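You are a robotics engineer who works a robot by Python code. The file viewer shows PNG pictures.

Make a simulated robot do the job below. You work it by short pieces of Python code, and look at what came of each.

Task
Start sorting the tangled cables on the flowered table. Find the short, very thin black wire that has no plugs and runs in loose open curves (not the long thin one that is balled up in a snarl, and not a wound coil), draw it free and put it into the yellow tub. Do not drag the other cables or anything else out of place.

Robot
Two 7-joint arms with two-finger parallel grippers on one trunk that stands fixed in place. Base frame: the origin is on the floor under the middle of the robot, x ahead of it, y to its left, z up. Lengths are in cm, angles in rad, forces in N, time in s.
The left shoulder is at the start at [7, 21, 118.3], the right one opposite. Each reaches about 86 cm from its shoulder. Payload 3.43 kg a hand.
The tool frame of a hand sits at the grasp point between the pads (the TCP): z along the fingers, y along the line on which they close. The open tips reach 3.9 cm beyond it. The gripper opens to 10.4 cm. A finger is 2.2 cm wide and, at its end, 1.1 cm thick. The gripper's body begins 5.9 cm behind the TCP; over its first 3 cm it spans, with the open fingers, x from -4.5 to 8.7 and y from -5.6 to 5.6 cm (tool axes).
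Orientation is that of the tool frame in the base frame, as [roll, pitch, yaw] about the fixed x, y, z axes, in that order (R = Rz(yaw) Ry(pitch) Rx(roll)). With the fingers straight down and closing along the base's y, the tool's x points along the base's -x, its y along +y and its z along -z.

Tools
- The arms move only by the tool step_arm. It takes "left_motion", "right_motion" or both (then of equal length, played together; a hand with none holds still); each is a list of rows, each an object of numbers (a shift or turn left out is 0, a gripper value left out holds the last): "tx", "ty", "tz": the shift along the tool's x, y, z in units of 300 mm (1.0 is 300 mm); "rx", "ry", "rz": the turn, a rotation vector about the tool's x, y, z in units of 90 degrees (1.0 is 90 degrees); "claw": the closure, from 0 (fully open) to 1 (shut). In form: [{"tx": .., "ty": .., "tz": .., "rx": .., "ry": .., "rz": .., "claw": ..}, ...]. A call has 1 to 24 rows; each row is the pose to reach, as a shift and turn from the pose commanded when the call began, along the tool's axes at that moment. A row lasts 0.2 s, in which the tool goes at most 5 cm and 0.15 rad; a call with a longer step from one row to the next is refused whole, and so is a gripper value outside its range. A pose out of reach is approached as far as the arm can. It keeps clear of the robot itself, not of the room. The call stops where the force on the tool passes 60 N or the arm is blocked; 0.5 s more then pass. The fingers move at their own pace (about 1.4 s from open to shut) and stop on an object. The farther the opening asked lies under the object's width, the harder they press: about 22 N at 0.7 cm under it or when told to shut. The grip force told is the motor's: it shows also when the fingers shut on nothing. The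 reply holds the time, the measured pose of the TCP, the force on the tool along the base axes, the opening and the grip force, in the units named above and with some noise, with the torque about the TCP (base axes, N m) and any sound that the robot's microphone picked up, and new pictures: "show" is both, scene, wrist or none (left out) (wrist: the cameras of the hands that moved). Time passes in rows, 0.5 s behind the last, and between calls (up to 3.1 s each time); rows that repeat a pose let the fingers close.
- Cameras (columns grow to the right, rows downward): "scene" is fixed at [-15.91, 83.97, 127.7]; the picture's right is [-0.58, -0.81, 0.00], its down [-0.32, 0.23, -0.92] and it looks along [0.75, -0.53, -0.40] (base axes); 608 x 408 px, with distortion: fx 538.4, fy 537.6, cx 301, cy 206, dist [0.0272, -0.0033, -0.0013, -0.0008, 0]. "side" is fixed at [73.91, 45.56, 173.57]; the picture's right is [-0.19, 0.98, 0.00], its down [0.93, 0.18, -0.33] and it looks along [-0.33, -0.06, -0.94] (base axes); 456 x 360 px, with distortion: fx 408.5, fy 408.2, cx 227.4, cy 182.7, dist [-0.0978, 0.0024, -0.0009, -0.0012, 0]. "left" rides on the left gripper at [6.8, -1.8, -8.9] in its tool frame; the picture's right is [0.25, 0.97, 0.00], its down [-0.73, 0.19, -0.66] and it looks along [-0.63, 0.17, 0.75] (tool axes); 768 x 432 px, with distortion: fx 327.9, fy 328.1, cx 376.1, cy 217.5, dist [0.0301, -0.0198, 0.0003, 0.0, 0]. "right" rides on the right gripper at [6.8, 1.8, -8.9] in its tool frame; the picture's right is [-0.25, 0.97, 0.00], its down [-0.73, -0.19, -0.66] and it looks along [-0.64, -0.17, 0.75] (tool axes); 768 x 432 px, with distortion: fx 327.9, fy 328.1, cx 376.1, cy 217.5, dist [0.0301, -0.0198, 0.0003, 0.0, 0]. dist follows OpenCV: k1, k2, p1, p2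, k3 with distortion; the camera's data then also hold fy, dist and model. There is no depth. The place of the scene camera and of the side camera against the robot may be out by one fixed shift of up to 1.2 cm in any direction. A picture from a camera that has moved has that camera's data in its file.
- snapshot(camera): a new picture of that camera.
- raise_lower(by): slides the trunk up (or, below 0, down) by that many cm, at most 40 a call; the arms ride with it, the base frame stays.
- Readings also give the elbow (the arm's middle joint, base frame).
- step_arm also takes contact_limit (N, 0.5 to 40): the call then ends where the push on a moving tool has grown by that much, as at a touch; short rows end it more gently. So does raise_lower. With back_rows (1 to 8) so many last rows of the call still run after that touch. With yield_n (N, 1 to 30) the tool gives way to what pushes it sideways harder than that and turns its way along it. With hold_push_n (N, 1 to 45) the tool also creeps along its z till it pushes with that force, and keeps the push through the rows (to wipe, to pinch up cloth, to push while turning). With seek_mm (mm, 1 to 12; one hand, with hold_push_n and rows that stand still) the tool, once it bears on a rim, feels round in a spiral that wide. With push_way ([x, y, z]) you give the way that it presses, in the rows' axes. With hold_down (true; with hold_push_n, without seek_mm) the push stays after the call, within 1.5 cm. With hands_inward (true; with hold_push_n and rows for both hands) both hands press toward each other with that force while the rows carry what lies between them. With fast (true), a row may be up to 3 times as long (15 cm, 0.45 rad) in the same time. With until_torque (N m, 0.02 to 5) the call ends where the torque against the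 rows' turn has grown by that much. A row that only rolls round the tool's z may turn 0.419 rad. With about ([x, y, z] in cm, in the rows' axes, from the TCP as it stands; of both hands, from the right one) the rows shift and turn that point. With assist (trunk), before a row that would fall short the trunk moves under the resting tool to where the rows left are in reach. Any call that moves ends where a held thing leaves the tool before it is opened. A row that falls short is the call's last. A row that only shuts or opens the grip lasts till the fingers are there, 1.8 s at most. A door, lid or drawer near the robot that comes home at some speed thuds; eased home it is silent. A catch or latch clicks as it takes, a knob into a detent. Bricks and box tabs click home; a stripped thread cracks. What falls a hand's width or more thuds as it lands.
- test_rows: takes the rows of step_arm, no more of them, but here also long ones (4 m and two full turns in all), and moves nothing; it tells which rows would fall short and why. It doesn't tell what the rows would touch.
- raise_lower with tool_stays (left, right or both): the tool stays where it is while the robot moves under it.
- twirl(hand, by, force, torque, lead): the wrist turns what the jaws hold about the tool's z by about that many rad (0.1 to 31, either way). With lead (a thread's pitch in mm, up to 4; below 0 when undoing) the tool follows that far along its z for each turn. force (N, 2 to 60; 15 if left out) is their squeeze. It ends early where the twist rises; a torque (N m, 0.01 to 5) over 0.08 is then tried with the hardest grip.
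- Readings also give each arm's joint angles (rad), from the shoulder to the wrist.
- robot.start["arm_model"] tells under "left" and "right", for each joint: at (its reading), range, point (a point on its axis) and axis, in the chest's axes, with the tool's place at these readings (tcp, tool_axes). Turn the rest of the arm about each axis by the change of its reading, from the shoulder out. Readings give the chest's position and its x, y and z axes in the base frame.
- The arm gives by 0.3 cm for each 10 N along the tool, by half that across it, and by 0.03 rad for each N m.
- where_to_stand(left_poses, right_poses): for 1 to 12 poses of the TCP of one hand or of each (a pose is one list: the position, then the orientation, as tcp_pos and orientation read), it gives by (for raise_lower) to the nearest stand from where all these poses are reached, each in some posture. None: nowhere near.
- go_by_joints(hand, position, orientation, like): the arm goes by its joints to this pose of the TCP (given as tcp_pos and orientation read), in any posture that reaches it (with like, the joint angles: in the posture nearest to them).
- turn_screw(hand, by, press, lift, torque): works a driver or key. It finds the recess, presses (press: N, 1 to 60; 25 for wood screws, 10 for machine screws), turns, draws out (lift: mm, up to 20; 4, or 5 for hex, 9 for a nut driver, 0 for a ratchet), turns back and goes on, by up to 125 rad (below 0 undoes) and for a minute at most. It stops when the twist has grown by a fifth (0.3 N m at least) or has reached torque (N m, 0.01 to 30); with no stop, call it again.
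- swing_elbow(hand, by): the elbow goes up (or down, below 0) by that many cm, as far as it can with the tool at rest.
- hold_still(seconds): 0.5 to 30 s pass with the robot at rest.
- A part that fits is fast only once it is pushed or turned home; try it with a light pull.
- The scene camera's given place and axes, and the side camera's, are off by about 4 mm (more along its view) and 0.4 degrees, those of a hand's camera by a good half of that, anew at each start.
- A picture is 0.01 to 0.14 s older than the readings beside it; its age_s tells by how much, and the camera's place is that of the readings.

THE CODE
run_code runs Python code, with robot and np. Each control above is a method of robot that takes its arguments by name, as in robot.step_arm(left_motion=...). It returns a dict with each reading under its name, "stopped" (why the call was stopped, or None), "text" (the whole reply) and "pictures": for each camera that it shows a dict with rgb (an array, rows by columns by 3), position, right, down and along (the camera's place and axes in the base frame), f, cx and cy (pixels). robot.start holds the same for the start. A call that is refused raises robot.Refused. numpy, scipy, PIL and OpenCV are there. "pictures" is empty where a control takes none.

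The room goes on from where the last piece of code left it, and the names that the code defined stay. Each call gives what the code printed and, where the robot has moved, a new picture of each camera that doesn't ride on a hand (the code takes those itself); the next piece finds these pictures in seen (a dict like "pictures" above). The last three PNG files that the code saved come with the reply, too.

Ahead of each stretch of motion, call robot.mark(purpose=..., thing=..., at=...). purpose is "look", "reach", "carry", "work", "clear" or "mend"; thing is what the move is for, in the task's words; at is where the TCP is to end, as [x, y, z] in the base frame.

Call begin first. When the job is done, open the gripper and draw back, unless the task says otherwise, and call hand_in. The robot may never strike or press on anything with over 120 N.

Request:
begin()

```text
The code runs in /workdir/runs/start0.
time_s: 0.0
left_tcp_pos: [38.46, 44.94, 112.11]
left_orientation: [-3.14, -0.001, -3.141]
left_wrist_force: [-0.6, -1.4, 0.0]
left_ft_torque: [0.01, 0.0, 0.01]
left_grip_width: 10.4
left_grip_force: 0.0
left_joint angles: [-0.162, 2.347, 0.134, 1.908, -1.185, 0.681, 2.168]
left_elbow: [13.82, 46.04, 142.47]
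right_tcp_pos: [30.7, 2.94, 104.97]
right_orientation: [3.141, 0.0, -3.14]
right_wrist_force: [0.5, 0.2, 0.0]
right_ft_torque: [0.03, -0.03, 0.0]
right_grip_width: 10.39
right_grip_force: 0.0
right_joint angles: [2.18, 0.033, -1.611, 2.239, -1.152, 0.454, -2.423]
right_elbow: [36.26, -18.87, 138.58]
trunk travel left (down, up): [-67.8, 26.2]
chest position: [0.29, 0.14, 118.21]
chest axes: [[1.0, 0.0004, -0.0029], [-0.0004, 1.0, -0.002], [0.0029, 0.002, 1.0]]
at 0 s; pictures: scene, side
```

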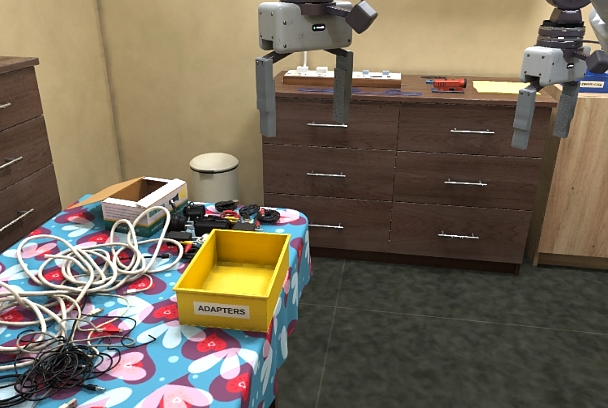

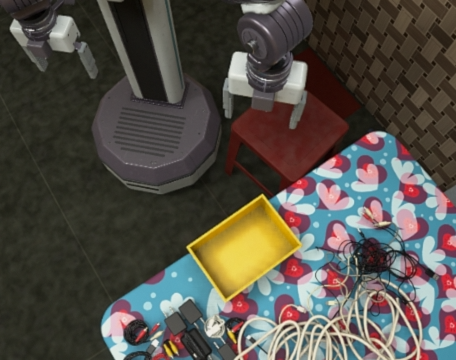

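```python
from PIL import Image
import cv2
print(robot.start.keys())
pics={}
for c in ['scene','side','left','right']:
    r=robot.snapshot(camera=c)
    p=r['pictures'][c]; pics[c]=p
    print(c,{k:v for k,v in p.items() if k!='rgb'})
    Image.fromarray(p['rgb']).save(f'{c}0.png')
def crop(p,box,s,name):
    im=Image.fromarray(p['rgb'] if isinstance(p,dict) else p).crop(box)
    im.resize((im.width*s,im.height*s),Image.LANCZOS).save(name)
crop(pics['scene'],(0,180,320,408),4,'a.png')
crop(pics['side'],(256,180,456,360),6,'b.png')
crop(pics['left'],(0,0,768,432),2,'c.png')
```

```text
dict_keys(['stopped', 'text', 'time_s', 'left_tcp_pos', 'left_orientation', 'left_wrist_force', 'left_ft_torque', 'left_grip_width', 'left_grip_force', 'left_joint angles', 'left_elbow', 'right_tcp_pos', 'right_orientation', 'right_wrist_force', 'right_ft_torque', 'right_grip_width', 'right_grip_force', 'right_joint angles', 'right_elbow', 'trunk travel left (down, up)', 'chest position', 'chest axes', 'pictures', 'arm_model'])
scene {'position': array([-15.91,  83.97, 127.7 ]), 'right': array([-0.5803, -0.8144,  0.    ]), 'down': array([-0.3219,  0.2293, -0.9186]), 'along': array([ 0.7481, -0.533 , -0.3952]), 'f': 538.4, 'cx': 301.0, 'cy': 206.0, 'fy': 537.6, 'dist': array([ 0.0272, -0.0033, -0.0013, -0.0008,  0.    ]), 'model': 'radial', 'age_s': 0.026}
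side {'position': array([ 73.91,  45.56, 173.57]), 'right': array([-0.1921,  0.9814,  0.    ]), 'down': array([ 0.925 ,  0.1811, -0.334 ]), 'along': array([-0.3278, -0.0642, -0.9426]), 'f': 408.5, 'cx': 227.4, 'cy': 182.7, 'fy': 408.2, 'dist': array([-0.0978,  0.0024, -0.0009, -0.0012,  0.    ]), 'model': 'radial', 'age_s': 0.024}
left {'position': array([ 31.83,  43.28, 120.85]), 'right': array([-2.525e-01,  9.676e-01, -9.000e-04]), 'down': array([0.7293, 0.1909, 0.657 ]), 'along': array([ 0.6359,  0.1652, -0.7539]), 'f': 327.9, 'cx': 376.1, 'cy': 217.5, 'fy': 328.1, 'dist': array([ 0.0301, -0.0198,  0.0003,  0.    ,  0.    ]), 'model': 'radial', 'age_s': 0.043}
right {'position': array([ 23.89,   4.75, 113.94]), 'right': array([2.514e-01, 9.679e-01, 5.000e-04]), 'down': array([ 0.7305, -0.19  ,  0.6559]), 'along': array([ 0.635 , -0.1645, -0.7548]), 'f': 327.9, 'cx': 376.1, 'cy': 217.5, 'fy': 328.1, 'dist': array([ 0.0301, -0.0198,  0.0003,  0.    ,  0.    ]), 'model': 'radial', 'age_s': 0.036}
at 0 s; pictures: a.png, b.png, c.png
```

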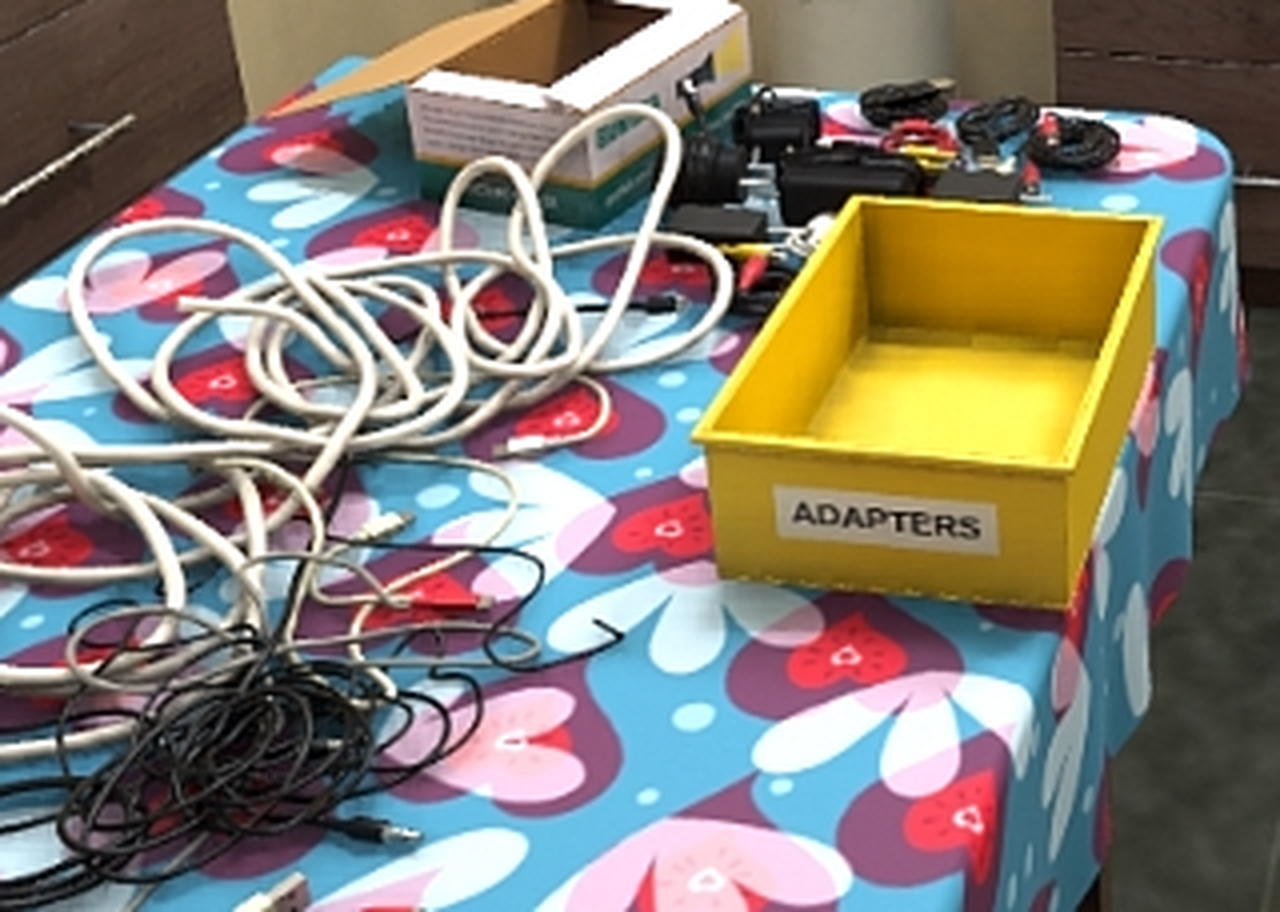

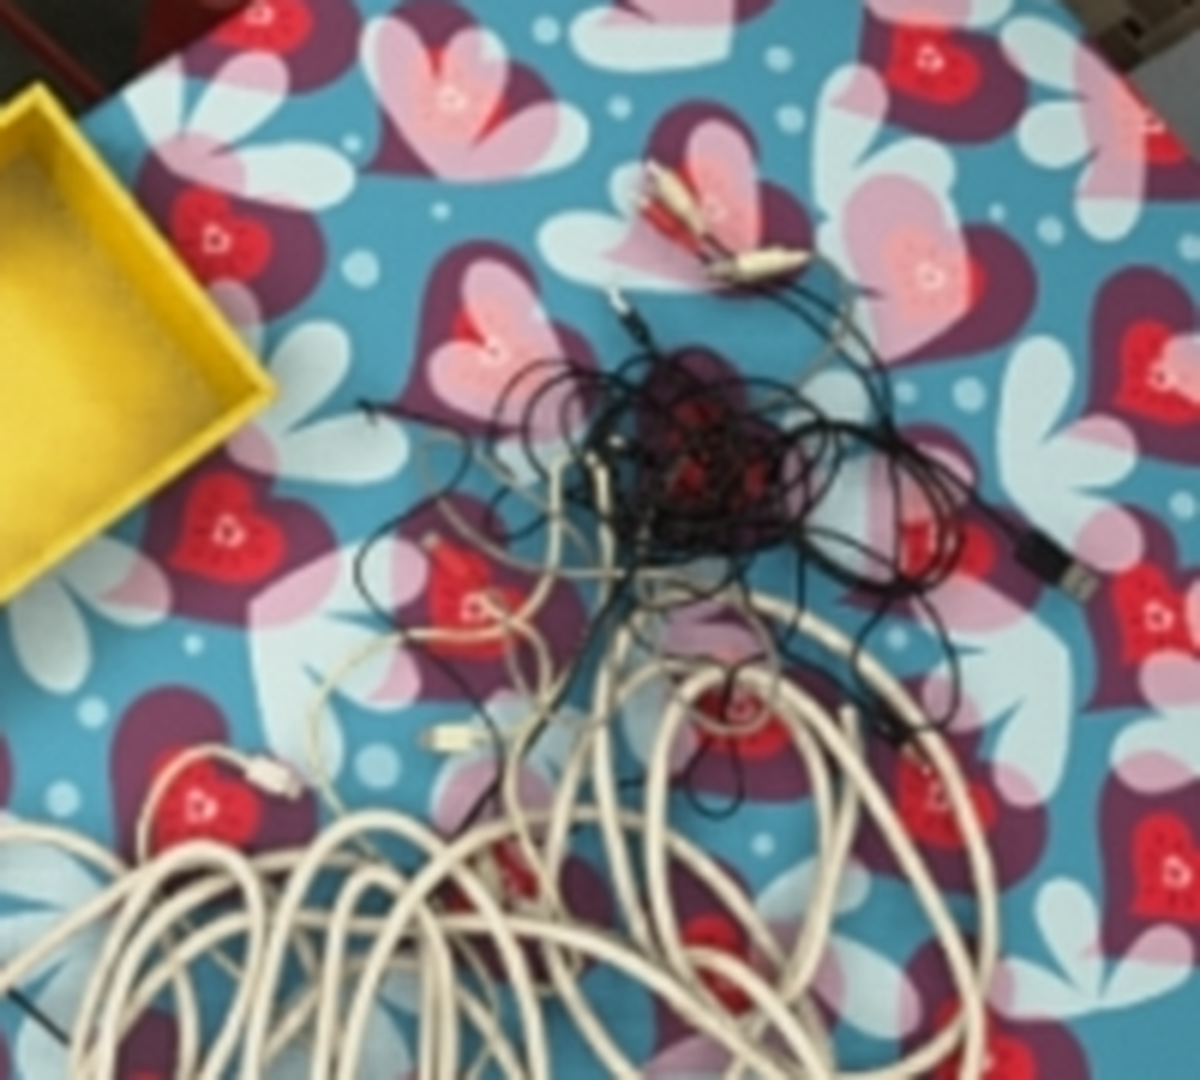

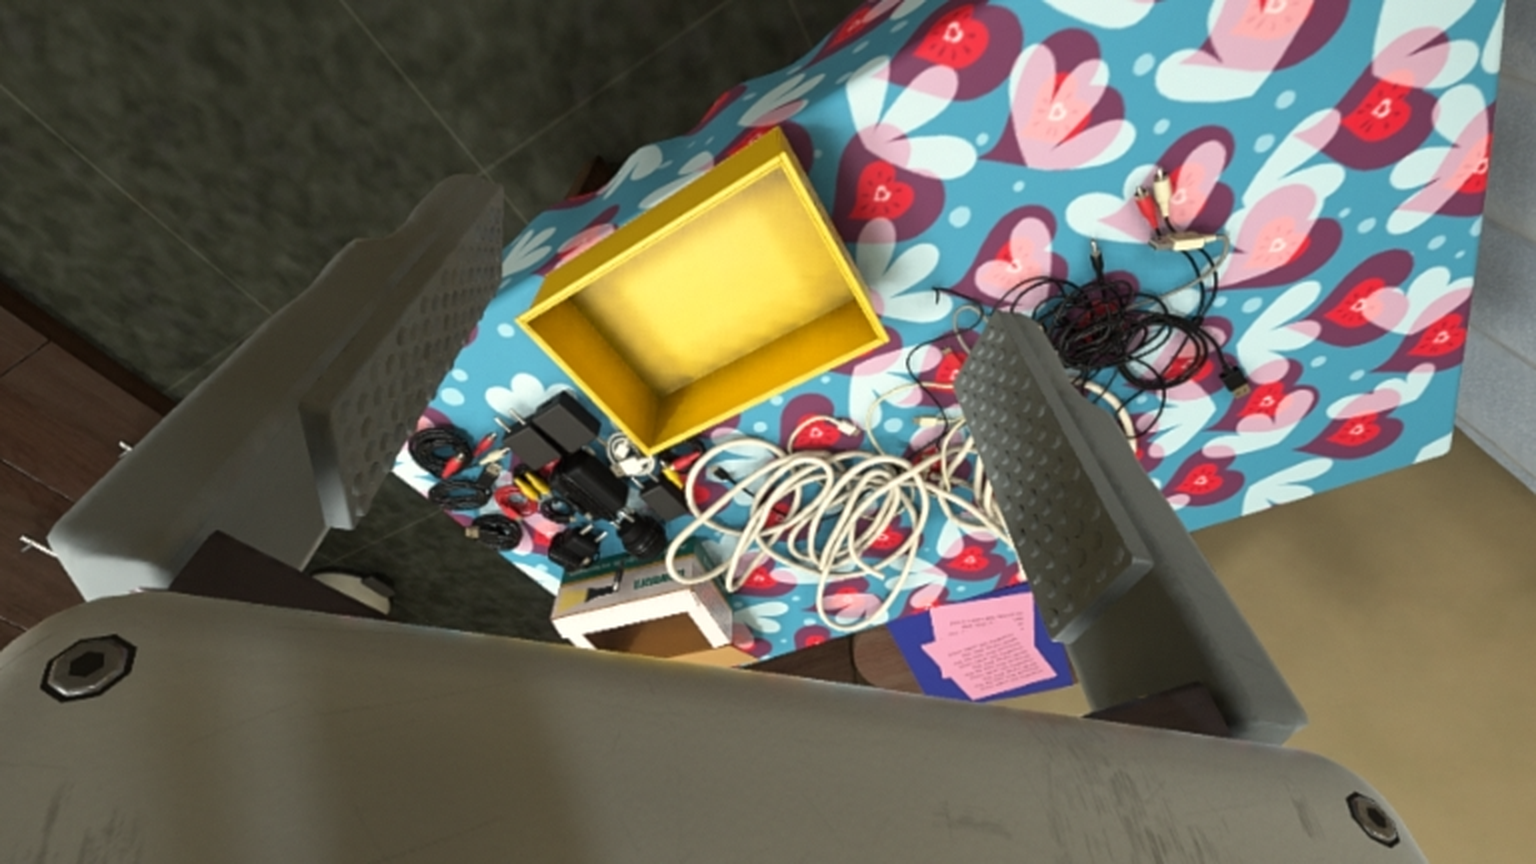

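```python
def avg(c,n=8):
    ps=[robot.snapshot(camera=c)['pictures'][c] for _ in range(n)]
    p=dict(ps[-1]); p['rgb']=np.mean([q['rgb'].astype(float) for q in ps],0).round().astype(np.uint8)
    for k in ['position','right','down','along']: p[k]=np.mean([q[k] for q in ps],0)
    return p
def K(p): return np.array([[p['f'],0,p['cx']],[0,p['fy'],p['cy']],[0,0,1]])
def Rc(p): return np.array([p['right'],p['down'],p['along']])
def ray(p,uv):
    n=cv2.undistortPoints(np.array([[uv]],float),K(p),np.array(p['dist'],float))[0,0]
    d=Rc(p).T@np.array([n[0],n[1],1]); return np.array(p['position'],float),d/np.linalg.norm(d)
def onz(p,uv,z):
    o,d=ray(p,uv); return o+d*(z-o[2])/d[2]
def proj(p,X):
    X=np.atleast_2d(np.array(X,float)); c=(X-p['position'])@Rc(p).T
    return cv2.projectPoints(c,np.zeros(3),np.zeros(3),K(p),np.array(p['dist'],float))[0][:,0]
def tri(obs):
    A=np.zeros((3,3));b=np.zeros(3);rs=[ray(p,uv) for p,uv in obs]
    for o,d in rs:
        M=np.eye(3)-np.outer(d,d);A+=M;b+=M@o
    X=np.linalg.solve(A,b)
    return X.round(2),[round(float(np.linalg.norm(np.cross(X-o,d))),2) for o,d in rs]
P0={c:avg(c,6) for c in ['scene','side','left','right']}
sc=lambda x,y:((x+.5)/4-.5,180+(y+.5)/4-.5)
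sd=lambda x,y:(256+(x+.5)/6-.5,180+(y+.5)/6-.5)
lf=lambda x,y:((x+.5)/2-.5,(y+.5)/2-.5)
for name,a,b,c in [('flower1',(846,656),(216,240),(882,193)),('flower2',(513,741),(493,351),(1016,266)),('dot',(694,717),(360,268),(960,216)),('flower3',(706,881),(452,101),(1057,112)),('flower4',(565,418),(202,806),(817,433)),('kink',(622,636),(362,404),(934,288)),('tubcorner',(694,437),(274,390),(888,341)),('tubcorner2',(1074,470),(38,86),(783,152))]:
    print(name,tri([(P0['scene'],sc(*a)),(P0['side'],sd(*b)),(P0['left'],lf(*c))]),tri([(P0['scene'],sc(*a)),(P0['left'],lf(*c))]))
crop(P0['scene'],(0,280,180,408),8,'a.png')
crop(P0['side'],(300,220,430,330),10,'b.png')
crop(P0['right'],(0,0,768,432),2,'c.png')
```

```text
flower1 (array([46.34, 56.22, 76.07]), [0.15, 0.11, 0.23]) (array([46.22, 56.19, 76.2 ]), [0.18, 0.18])
flower2 (array([48.91, 67.99, 76.02]), [0.22, 0.12, 0.31]) (array([48.93, 67.93, 75.99]), [0.26, 0.26])
dot (array([46.46, 62.22, 76.  ]), [0.18, 0.09, 0.25]) (array([46.46, 62.17, 76.  ]), [0.21, 0.21])
flower3 (array([38.66, 65.14, 75.93]), [0.14, 0.16, 0.24]) (array([38.79, 65.08, 75.77]), [0.16, 0.16])
flower4 (array([68.56, 58.91, 76.08]), [0.44, 0.24, 0.59]) (array([67.97, 58.83, 76.51]), [0.46, 0.46])
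kink (array([52.04, 62.81, 76.31]), [0.21, 0.25, 0.36]) (array([51.9 , 62.67, 76.42]), [0.26, 0.26])
tubcorner (array([53.59, 58.52, 82.84]), [0.23, 0.08, 0.28]) (array([53.42, 58.51, 82.98]), [0.24, 0.24])
tubcorner2 (array([43.39, 47.87, 82.8 ]), [0.1, 0.14, 0.18]) (array([43.16, 47.94, 83.05]), [0.01, 0.01])
at 0 s; pictures: a.png, b.png, c.png
```

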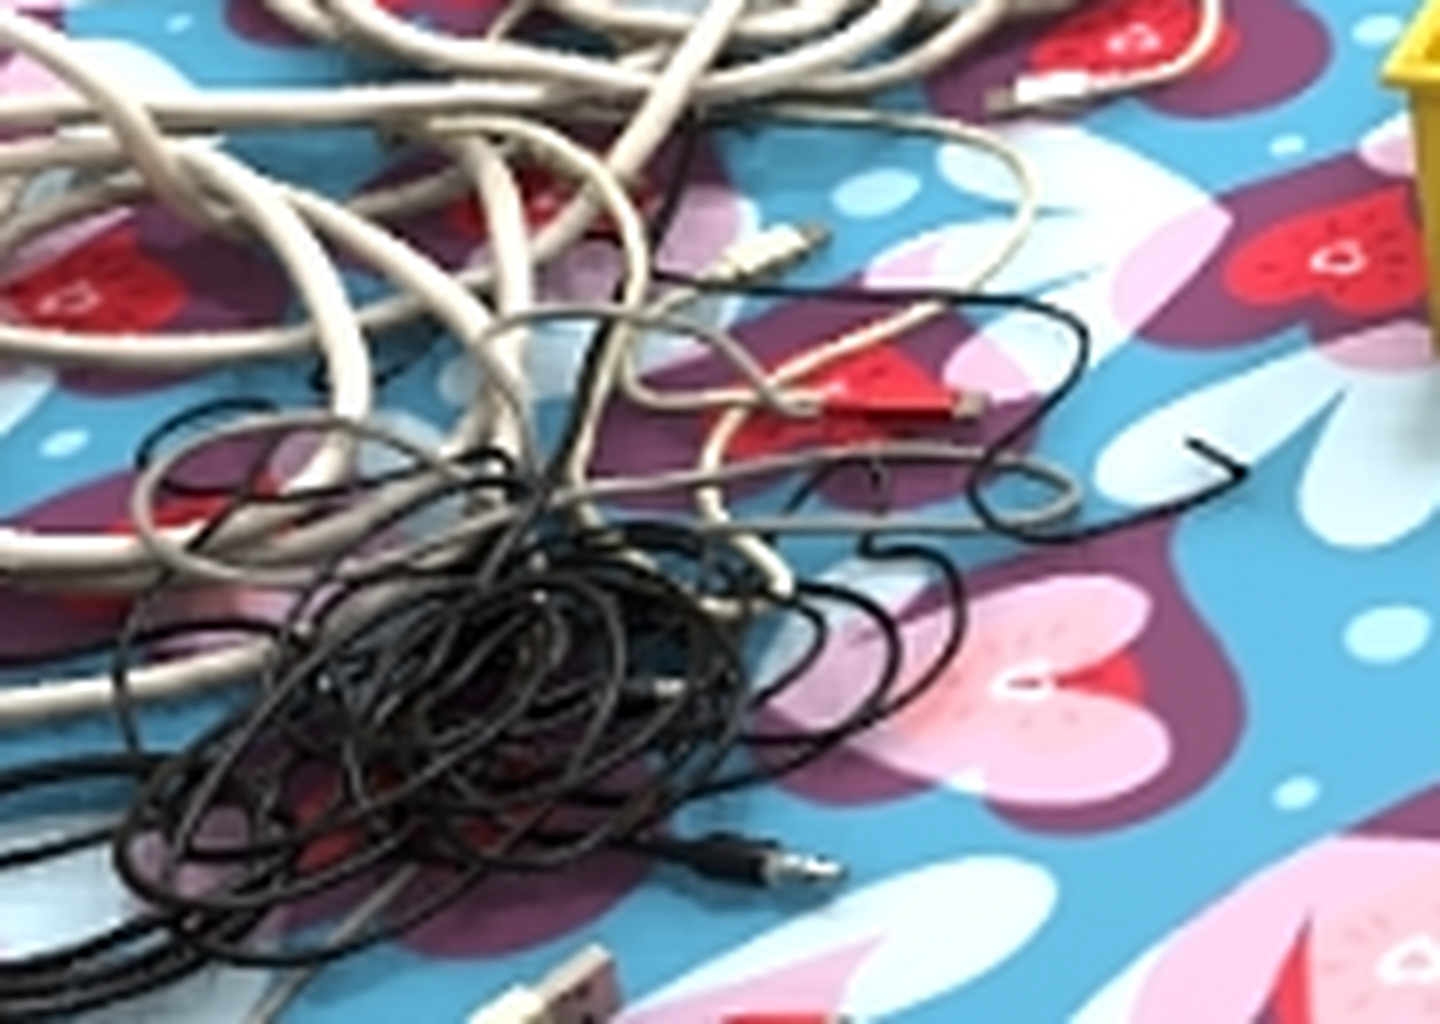

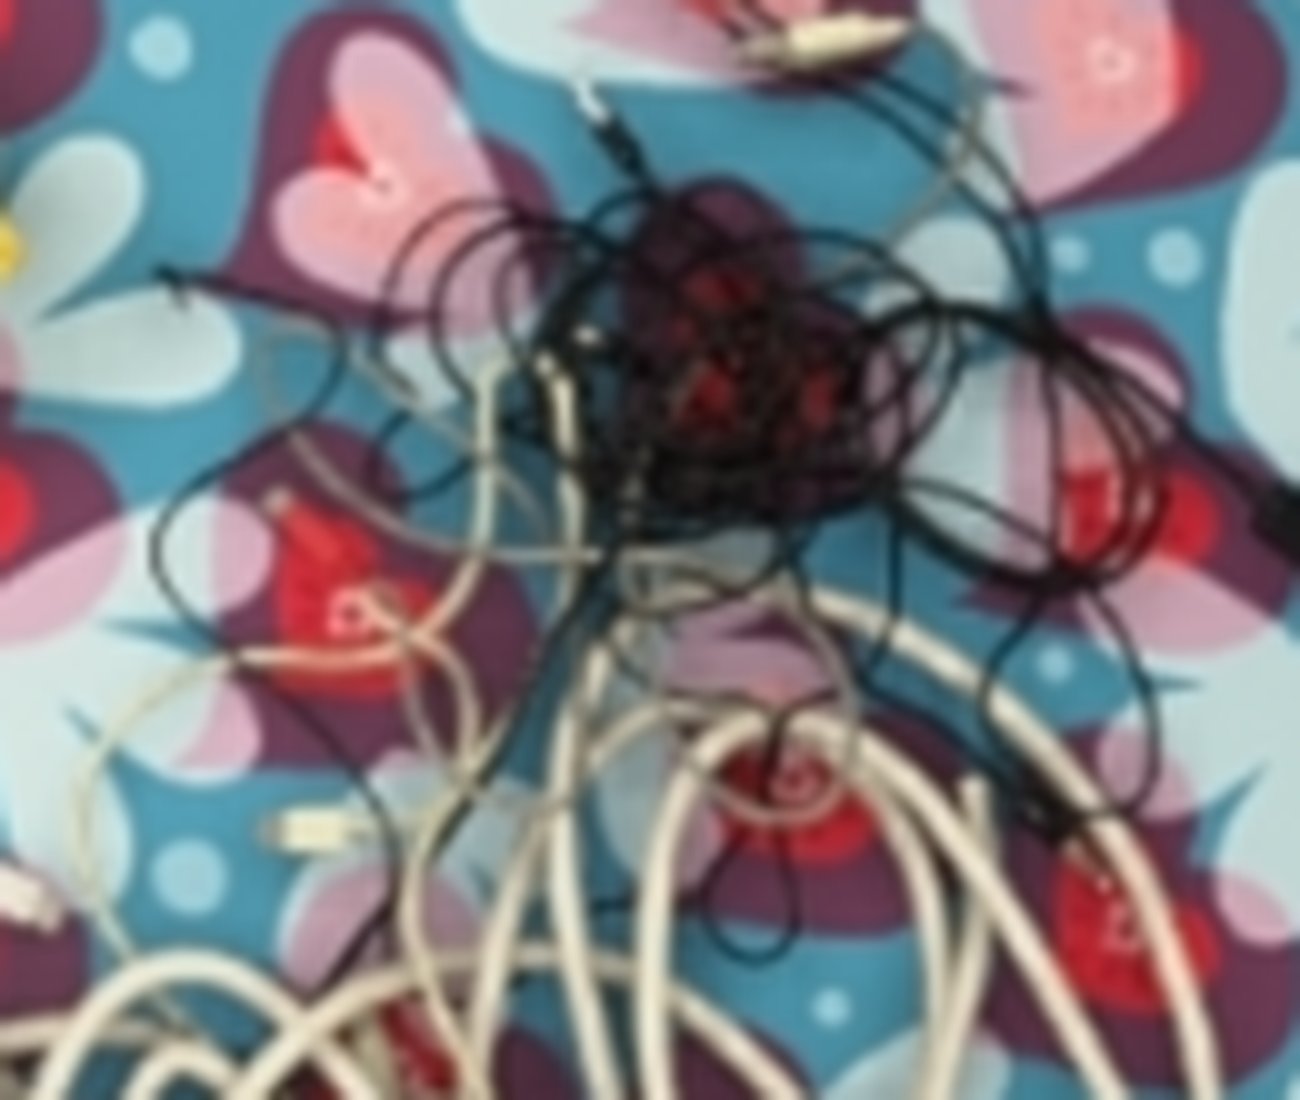

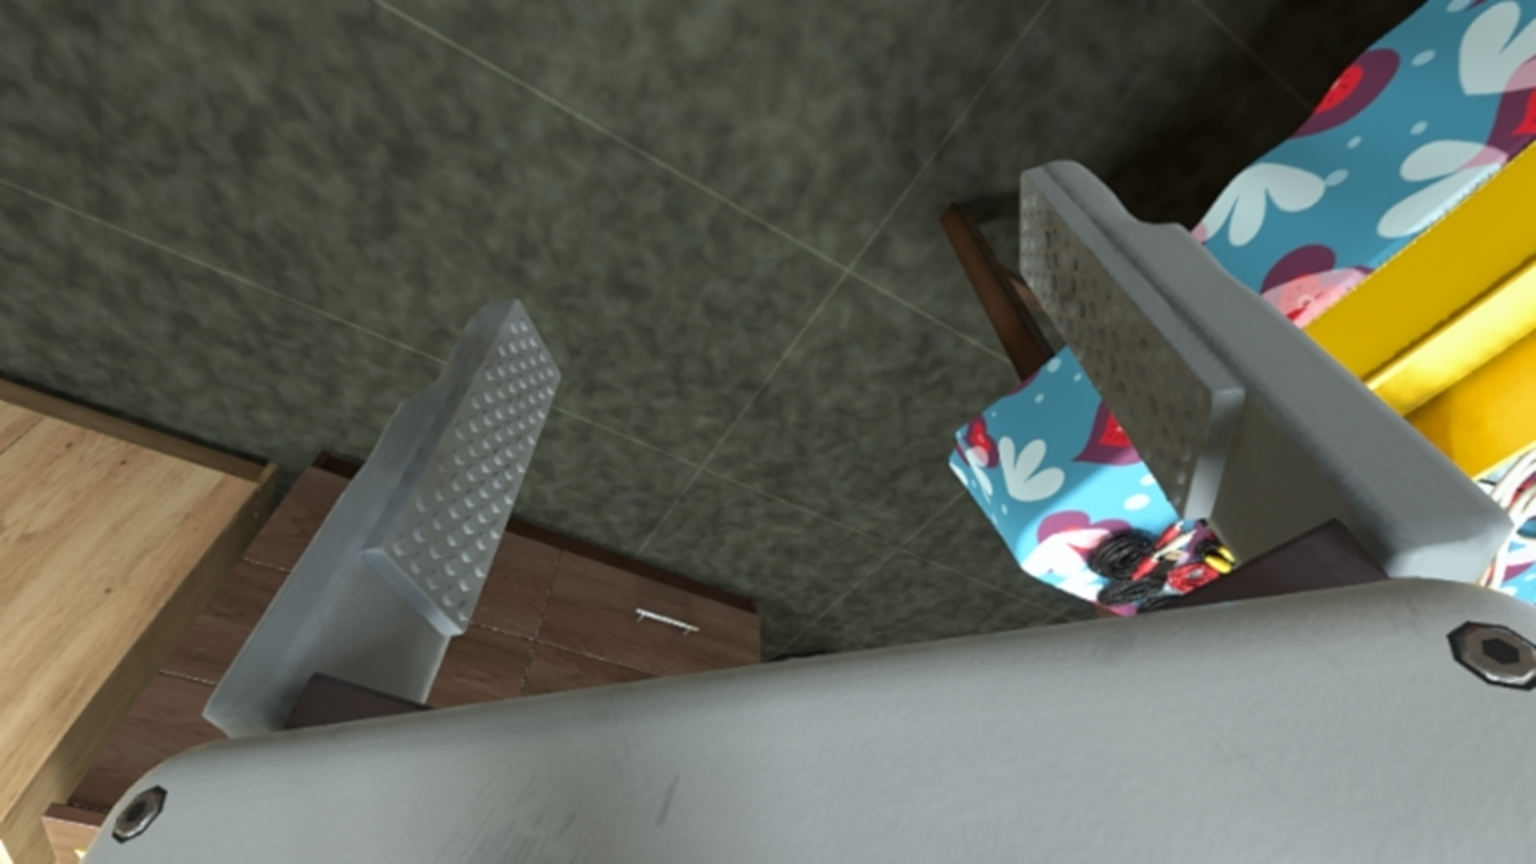

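```python
sd2=lambda x,y:(300+(x+.5)/10-.5,220+(y+.5)/10-.5)
sc2=lambda x,y:((x+.5)/8-.5,280+(y+.5)/8-.5)
for q in [(185,303),(160,272),(260,292),(340,350),(290,425),(155,545),(235,660),(330,750),(395,870),(600,910),(750,960),(780,740)]:
    print(q,onz(P0['side'],sd2(*q),76.3).round(1))
for nm,a,b in [('tip',(1190,440),(185,303)),('bend1',(975,490),(340,350)),('bend2',(1085,340),(155,545)),('x',(940,297),(235,660)),('y',(700,285),(385,825))]:
    print(nm,tri([(P0['scene'],sc2(*a)),(P0['side'],sd2(*b))]))
tub=[onz(P0['left'],lf(*q),82.9) for q in [(783,152),(888,341),(648,455),(517,320)]]
print(np.round(tub,1),np.mean(tub,0))
print([onz(P0['side'],q,82.9).round(1) for q in [(262,194),(301.5,245),(226,302),(187,248)]])
def ortho(p,x0,x1,y0,y1,z=76.2,s=30,name=None,grid=5):
    # rows: x increasing downward, cols: y increasing rightward
    xs=x0+np.arange(int((x1-x0)*s))/s; ys=y0+np.arange(int((y1-y0)*s))/s
    Y,X=np.meshgrid(ys,xs); W=np.stack([X,Y,np.full_like(X,z)],-1).reshape(-1,3)
    c=(W-p['position'])@Rc(p).T; n=c[:,:2]/c[:,2:]
    k1,k2,p1,p2,k3=p['dist']; r2=(n**2).sum(1); f=1+k1*r2+k2*r2**2
    u=(n[:,0]*f+2*p1*n[:,0]*n[:,1]+p2*(r2+2*n[:,0]**2))*p['f']+p['cx']; v=(n[:,1]*f+p1*(r2+2*n[:,1]**2)+2*p2*n[:,0]*n[:,1])*p['fy']+p['cy']
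    u[(r2>2.5)|(c[:,2]<0)]=-99
    im=cv2.remap(p['rgb'],u.reshape(X.shape).astype(np.float32),v.reshape(X.shape).astype(np.float32),cv2.INTER_CUBIC)
    for x in range(int(np.ceil(x0/grid))*grid,int(x1)+1,grid):
        cv2.putText(im,f'x{x}',(2,int((x-x0)*s)+5),0,.6,(255,255,0),2)
        for y in range(int(np.ceil(y0/grid))*grid,int(y1)+1,grid):
            cv2.drawMarker(im,(int((y-y0)*s),int((x-x0)*s)),(0,255,0),0,8,1)
    for y in range(int(np.ceil(y0/grid))*grid,int(y1)+1,grid): cv2.putText(im,f'y{y}',(int((y-y0)*s)-15,18),0,.6,(255,255,0),2)
    if name: Image.fromarray(im).save(name)
    return im
ortho(P0['side'],40,80,50,95,name='a.png');
ortho(P0['left'],40,80,50,95,name='b.png');
ortho(P0['scene'],40,80,50,95,name='c.png');
```

```text
(185, 303) [52.7 63.6 76.3]
(160, 272) [52.1 63.  76.3]
(260, 292) [52.1 65.4 76.3]
(340, 350) [53.2 67.5 76.3]
(290, 425) [55.2 66.5 76.3]
(155, 545) [58.6 63.7 76.3]
(235, 660) [60.9 65.9 76.3]
(330, 750) [62.6 68.4 76.3]
(395, 870) [65.  70.2 76.3]
(600, 910) [65.1 75.1 76.3]
(750, 960) [65.6 78.7 76.3]
(780, 740) [60.5 79.  76.3]
tip (array([52.91, 63.51, 77.09]), [0.01, 0.01])
bend1 (array([53.42, 67.34, 77.33]), [0.08, 0.08])
bend2 (array([58.57, 63.68, 76.16]), [0.03, 0.03])
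x (array([60.96, 65.76, 76.7 ]), [0.06, 0.06])
y (array([64.08, 69.63, 76.8 ]), [0.12, 0.12])
[[43.2 48.  82.9]
 [53.3 58.4 82.9]
 [67.9 44.1 82.9]
 [58.  33.9 82.9]] [55.58120991 46.08618129 82.9       ]
[array([43.6, 47.8, 82.9]), array([53.8, 58.6, 82.9]), array([69.2, 44.3, 82.9]), array([59.3, 33.5, 82.9])]
at 0 s; pictures: a.png, b.png, c.png
```

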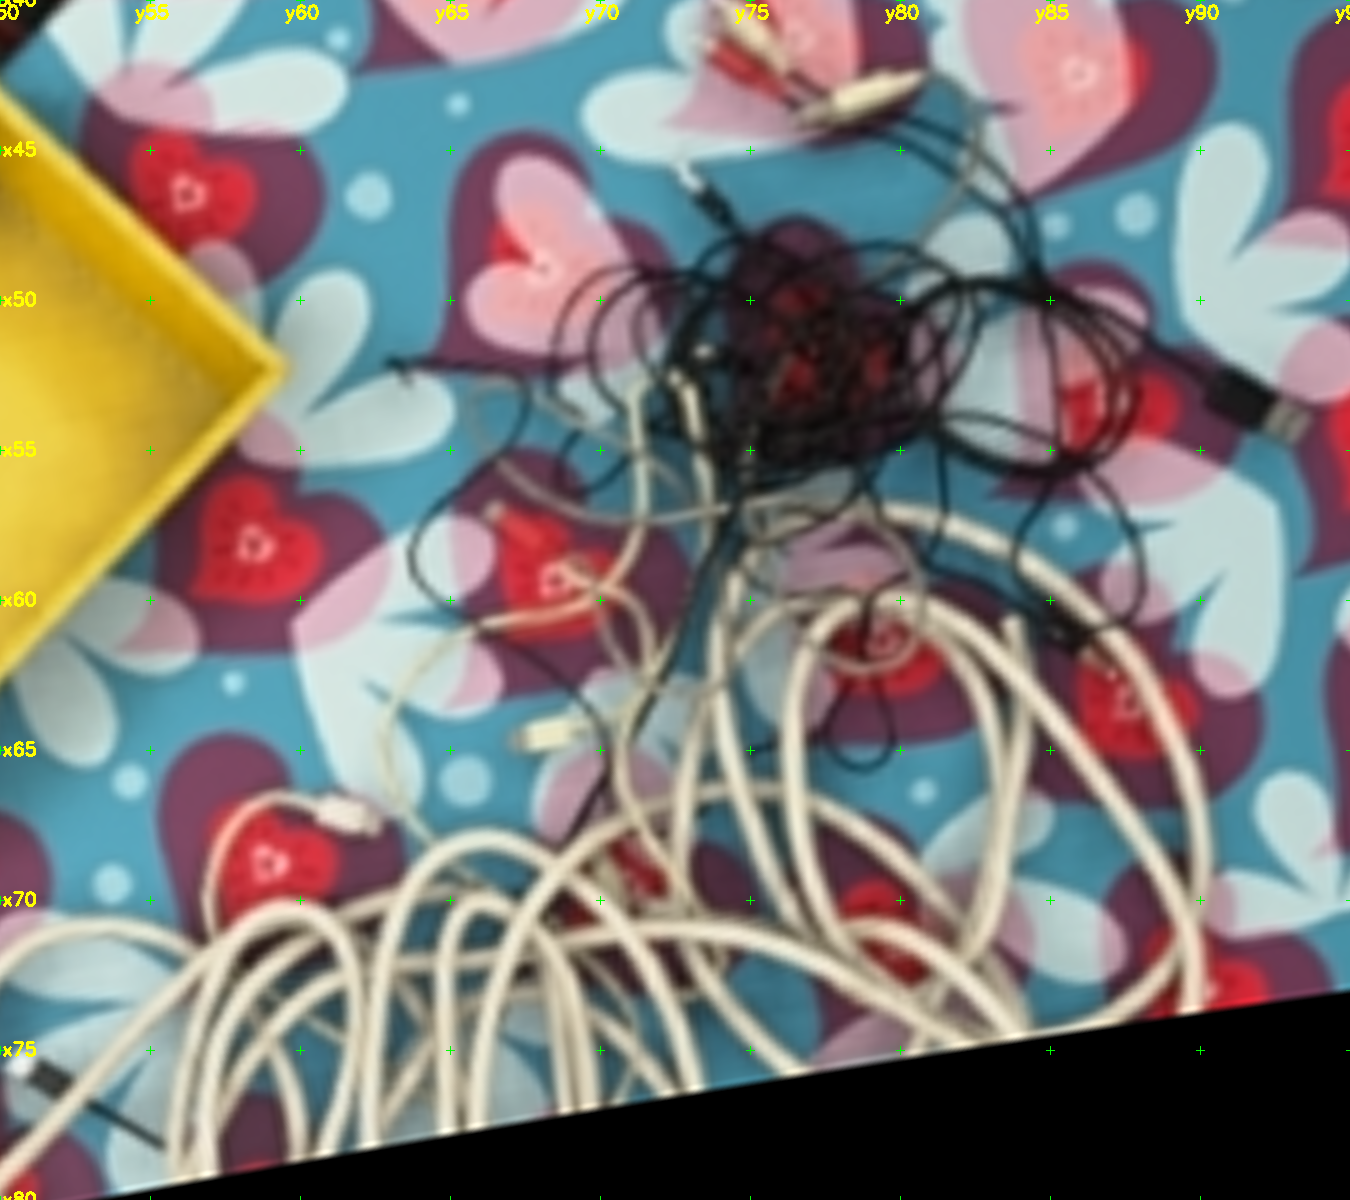

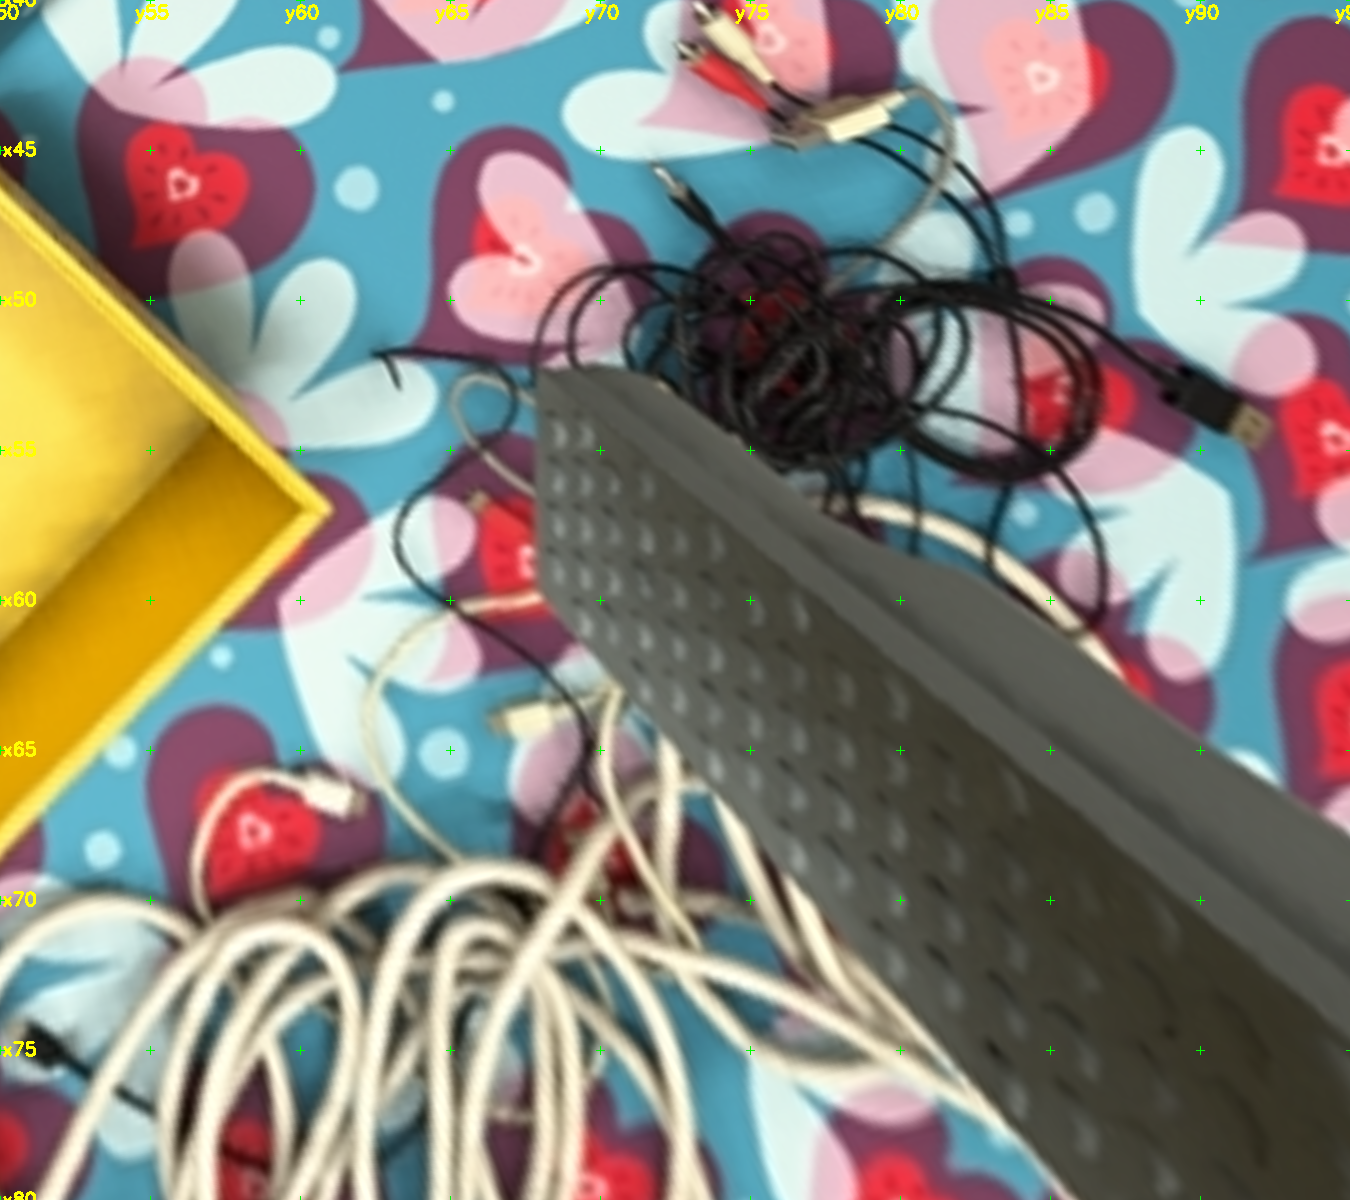

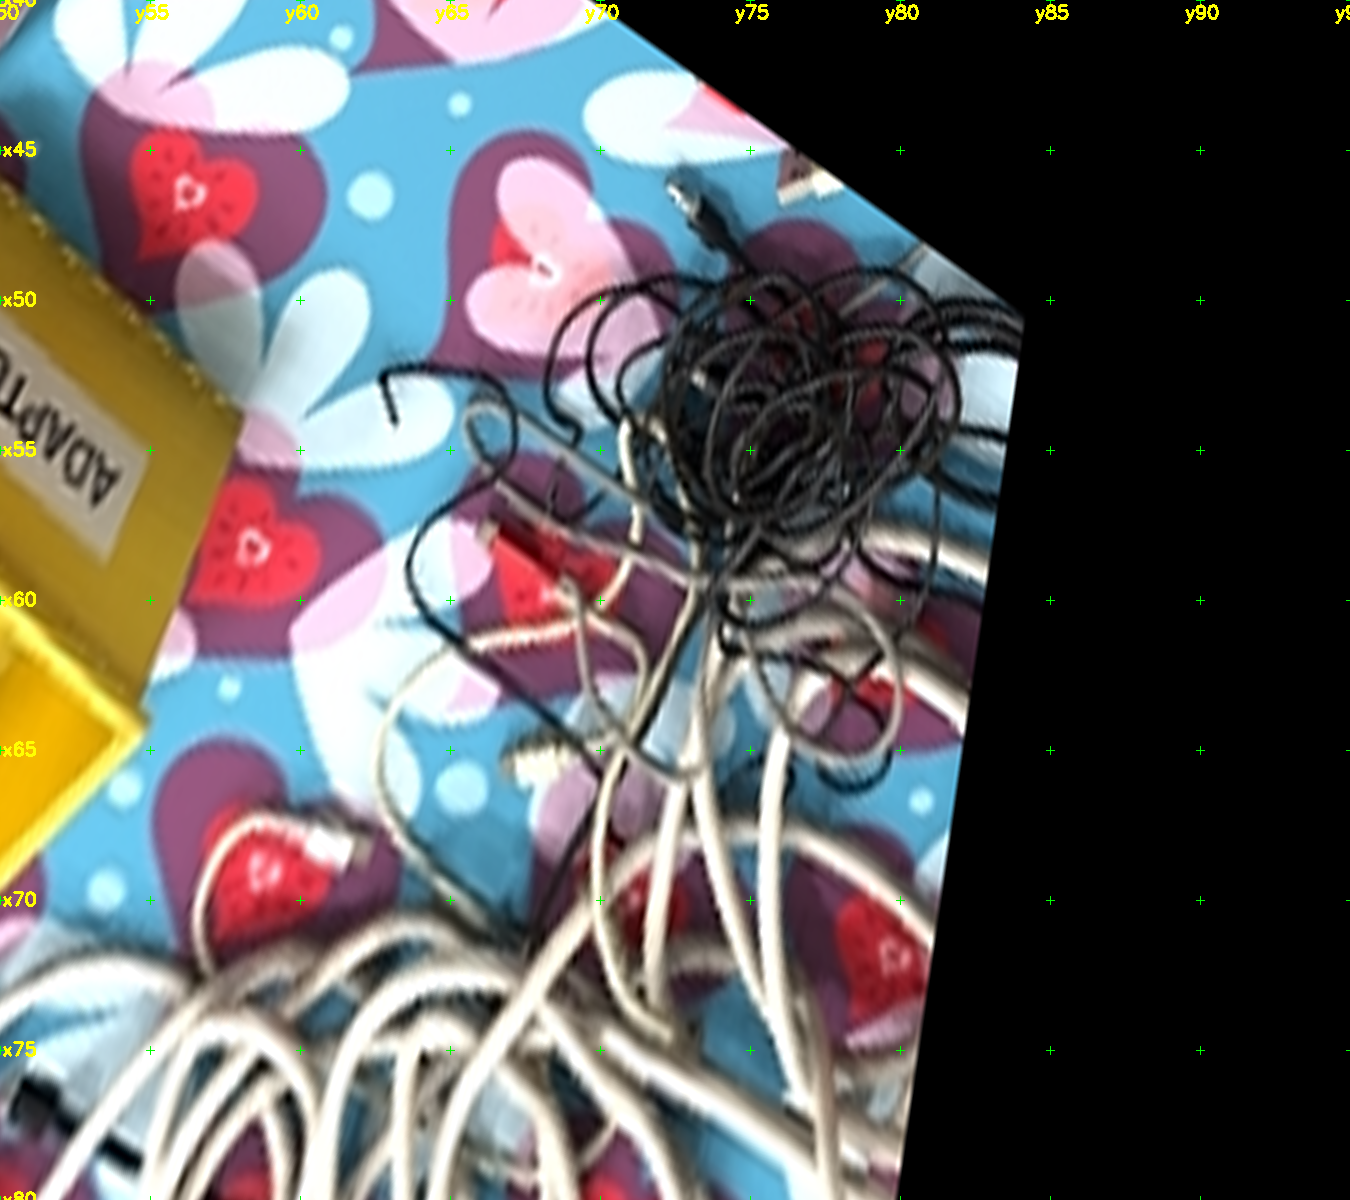

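```python
from scipy.spatial.transform import Rotation as Rot
def Rof(o): return Rot.from_euler('xyz',o).as_matrix()
DOWN=np.diag([-1.,1,-1])
def Rdown(yaw_deg=0): return Rot.from_euler('z',yaw_deg,degrees=True).as_matrix()@DOWN
cur={'left':[np.array(robot.start['left_tcp_pos'],float),Rof(robot.start['left_orientation'])],
     'right':[np.array(robot.start['right_tcp_pos'],float),Rof(robot.start['right_orientation'])]}
def mkrows(hand,poses):
    p0,R0=cur[hand]; rows=[]
    for p,R,c in poses:
        t=R0.T@(np.array(p)-p0)/30; r=Rot.from_matrix(R0.T@R).as_rotvec()/(np.pi/2)
        row=dict(tx=t[0],ty=t[1],tz=t[2],rx=r[0],ry=r[1],rz=r[2]); row={k:float(v) for k,v in row.items()}
        if c is not None: row['claw']=float(c)
        rows.append(row)
    return rows
def line(hand,p1,R1,n,c0=None,c1=None,ease=True):
    p0,R0=cur[hand]; rv=Rot.from_matrix(R0.T@R1).as_rotvec(); out=[]
    for i in range(1,n+1):
        u=i/n; s=u*u*(3-2*u) if ease else u
        out.append((p0+(np.array(p1)-p0)*s,R0@Rot.from_rotvec(rv*s).as_matrix(),None if c1 is None else (c1 if c0 is None else c0+(c1-c0)*s)))
    return out
def show(r,hand='left'):
    print('t',r['time_s'],'stop',r['stopped'],{k.replace(hand+'_',''):r[k] for k in r if k.startswith(hand+'_')})
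def run(hand,poses,**kw):
    r=robot.step_arm(**{hand+'_motion':mkrows(hand,poses)},**kw)
    if r['stopped']: cur[hand]=[np.array(r[hand+'_tcp_pos'],float),Rof(r[hand+'_orientation'])]
    else: cur[hand]=[np.array(poses[-1][0],float),poses[-1][1]]
    show(r,hand); return r
print(robot.test_rows(left_motion=mkrows('left',[((58.5,64.5,92),Rdown(0),None),((58.4,63.6,79.9),Rdown(0),None),((55,58,95),Rdown(0),None),((55,50,110),Rdown(0),None),((56,46,120),Rdown(0),None),((56,46,84),Rdown(0),None)]))['text'])
print(robot.start['arm_model']['left'])
```

```text
left hand would fall short: row 1, 2, 3, 5, 6 (row 1: joint 1 at its end (1 is at the shoulder); short by 5.9 cm and 0.0 rad; another posture of the arm reaches the last pose; with assist the robot looks for a place from which the rows are in reach)
{'at': [-0.16179, 2.34764, 0.13456, 1.9073, -1.18578, 0.68155, 2.16735], 'range': [[-1.15192, 2.96706], [-0.40143, 2.56563], [-2.56563, 2.56563], [0.03491, 2.51327], [-1.46608, 1.46608], [-2.00713, 2.00713], [-3.00197, 3.00197]], 'point': [[6.65, 13.65, 0.07], [6.65, 20.72, 0.08], [7.83, 28.3, 7.47], [13.6, 45.71, 24.53], [35.02, 40.43, 20.02], [37.73, 44.4, 14.17], [37.76, 44.41, 8.67]], 'axis': [[0.0, -1.0, -0.002], [0.9874, 0.0003, -0.1581], [-0.1109, -0.7118, -0.6936], [0.0207, 0.6961, -0.7176], [-0.4327, -0.6408, -0.6341], [-0.8275, 0.5614, -0.0026], [-0.0051, -0.0029, 1.0]], 'slides': [False, False, False, False, False, False, False], 'tcp': [37.83, 44.46, -5.78], 'tool_axes': [[-1.0, -0.0004, -0.0051], [-0.0005, 1.0, 0.0029], [0.0051, 0.0029, -1.0]]}
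at 0 s; pictures: scene, side
```

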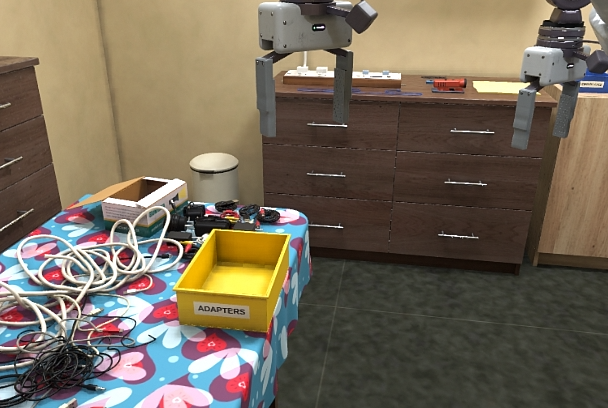

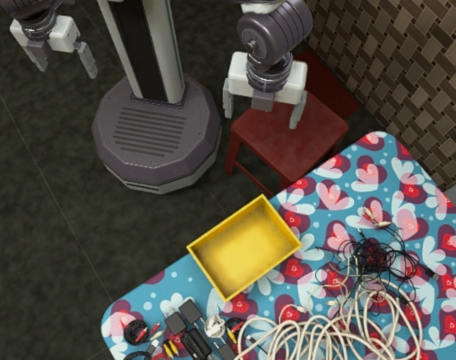

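```python
def Rlean(yaw,tilt):
    # fingers lean outward along heading yaw, closing axis stays level
    return Rot.from_euler('z',yaw,degrees=True).as_matrix()@Rot.from_euler('y',-tilt,degrees=True).as_matrix()@DOWN
print(Rlean(40,20).round(2))
for name,tip,yaw in [('bow',(59.3,64.0,76.0),30),('bow',(59.3,64.0,76.0),40),('bow0',(57.8,63.6,76.0),10),('raised',(62.0,67.3,76.0),48),('end',(52.1,64.2,76),85)]:
  for tilt in [15,20,25,30]:
    R=Rlean(yaw,tilt); tcp=np.array(tip)-R@np.array([1.1,0,3.9])
    res=[]
    for dz in [15,20,25,30,35]:
        o=np.array([0,0,dz])
        t=robot.test_rows(left_motion=mkrows('left',[(tcp+o+[-2,-2,11],R,None),(tcp+o,R,None)]))['text']
        import re
        m=re.search(r'row ([\d, ]+)\(.*?short by ([\d.]+)',t)
        res.append((dz,'ok' if m is None else m.group(1)+m.group(2)))
    print(name,yaw,tilt,tcp.round(1),res)
print(t)
```

```text
[[-0.72 -0.64  0.26]
 [-0.6   0.77  0.22]
 [-0.34  0.   -0.94]]
bow 30 15 [59.3 64.  80.1] [(15, '2 0.4'), (20, 'ok'), (25, 'ok'), (30, '1, 2 5.5'), (35, '1, 2 9.7')]
bow 30 20 [59.  63.8 80. ] [(15, 'ok'), (20, 'ok'), (25, 'ok'), (30, 'ok'), (35, '1, 2 6.6')]
bow 30 25 [58.7 63.7 80. ] [(15, 'ok'), (20, 'ok'), (25, 'ok'), (30, 'ok'), (35, '1 2.1')]
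bow 30 30 [58.4 63.5 79.9] [(15, 'ok'), (20, 'ok'), (25, 'ok'), (30, 'ok'), (35, 'ok')]
bow 40 15 [59.3 64.  80.1] [(15, '2 0.4'), (20, 'ok'), (25, '1 1.2'), (30, '1, 2 5.9'), (35, '1, 2 10.0')]
bow 40 20 [59.1 63.8 80. ] [(15, 'ok'), (20, 'ok'), (25, 'ok'), (30, '1 2.1'), (35, '1, 2 6.8')]
bow 40 25 [58.8 63.6 80. ] [(15, 'ok'), (20, 'ok'), (25, 'ok'), (30, 'ok'), (35, '1, 2 3.1')]
bow 40 30 [58.5 63.4 79.9] [(15, 'ok'), (20, 'ok'), (25, 'ok'), (30, 'ok'), (35, 'ok')]
bow0 10 15 [57.9 63.6 80.1] [(15, 'ok'), (20, 'ok'), (25, 'ok'), (30, 'ok'), (35, '1, 2 8.3')]
bow0 10 20 [57.5 63.5 80. ] [(15, 'ok'), (20, 'ok'), (25, 'ok'), (30, 'ok'), (35, '1 4.0')]
bow0 10 25 [57.2 63.5 80. ] [(15, 'ok'), (20, 'ok'), (25, 'ok'), (30, 'ok'), (35, 'ok')]
bow0 10 30 [56.8 63.4 79.9] [(15, 'ok'), (20, 'ok'), (25, 'ok'), (30, 'ok'), (35, 'ok')]
raised 48 15 [62.  67.3 80.1] [(15, '2 9.5'), (20, '2 8.6'), (25, '1, 2 6.6'), (30, '1, 2 10.5'), (35, '1, 2 14.0')]
raised 48 20 [61.8 67.1 80. ] [(15, '2 4.9'), (20, '2 2.6'), (25, '1, 2 3.0'), (30, '1, 2 7.5'), (35, '1, 2 11.4')]
raised 48 25 [61.6 66.8 80. ] [(15, '2 2.0'), (20, 'ok'), (25, 'ok'), (30, '1, 2 4.0'), (35, '1, 2 8.5')]
raised 48 30 [61.3 66.6 79.9] [(15, 'ok'), (20, 'ok'), (25, 'ok'), (30, 'ok'), (35, '1, 2 4.9')]
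end 85 15 [52.1 64.3 80.1] [(15, '2 1.4'), (20, 'ok'), (25, 'ok'), (30, '1, 2 2.8'), (35, '1, 2 6.9')]
end 85 20 [52.1 63.9 80. ] [(15, '1, 2 0.8'), (20, 'ok'), (25, 'ok'), (30, '1 1.2'), (35, '1, 2 5.5')]
end 85 25 [52.  63.6 80. ] [(15, '1, 2 3.2'), (20, '1, 2 1.7'), (25, 'ok'), (30, 'ok'), (35, '1, 2 4.1')]
end 85 30 [52.  63.2 79.9] [(15, '1, 2 4.7'), (20, '1, 2 3.4'), (25, '1, 2 2.3'), (30, '2 8.6'), (35, '1, 2 3.0')]
left hand would fall short: row 1, 2 (row 1: joint 2, 5 at its end (1 is at the shoulder); short by 3.0 cm and 0.192 rad; another posture of the arm reaches the last pose; with assist the robot looks for a place from which the rows are in reach)
at 0 s; pictures: scene, side
```

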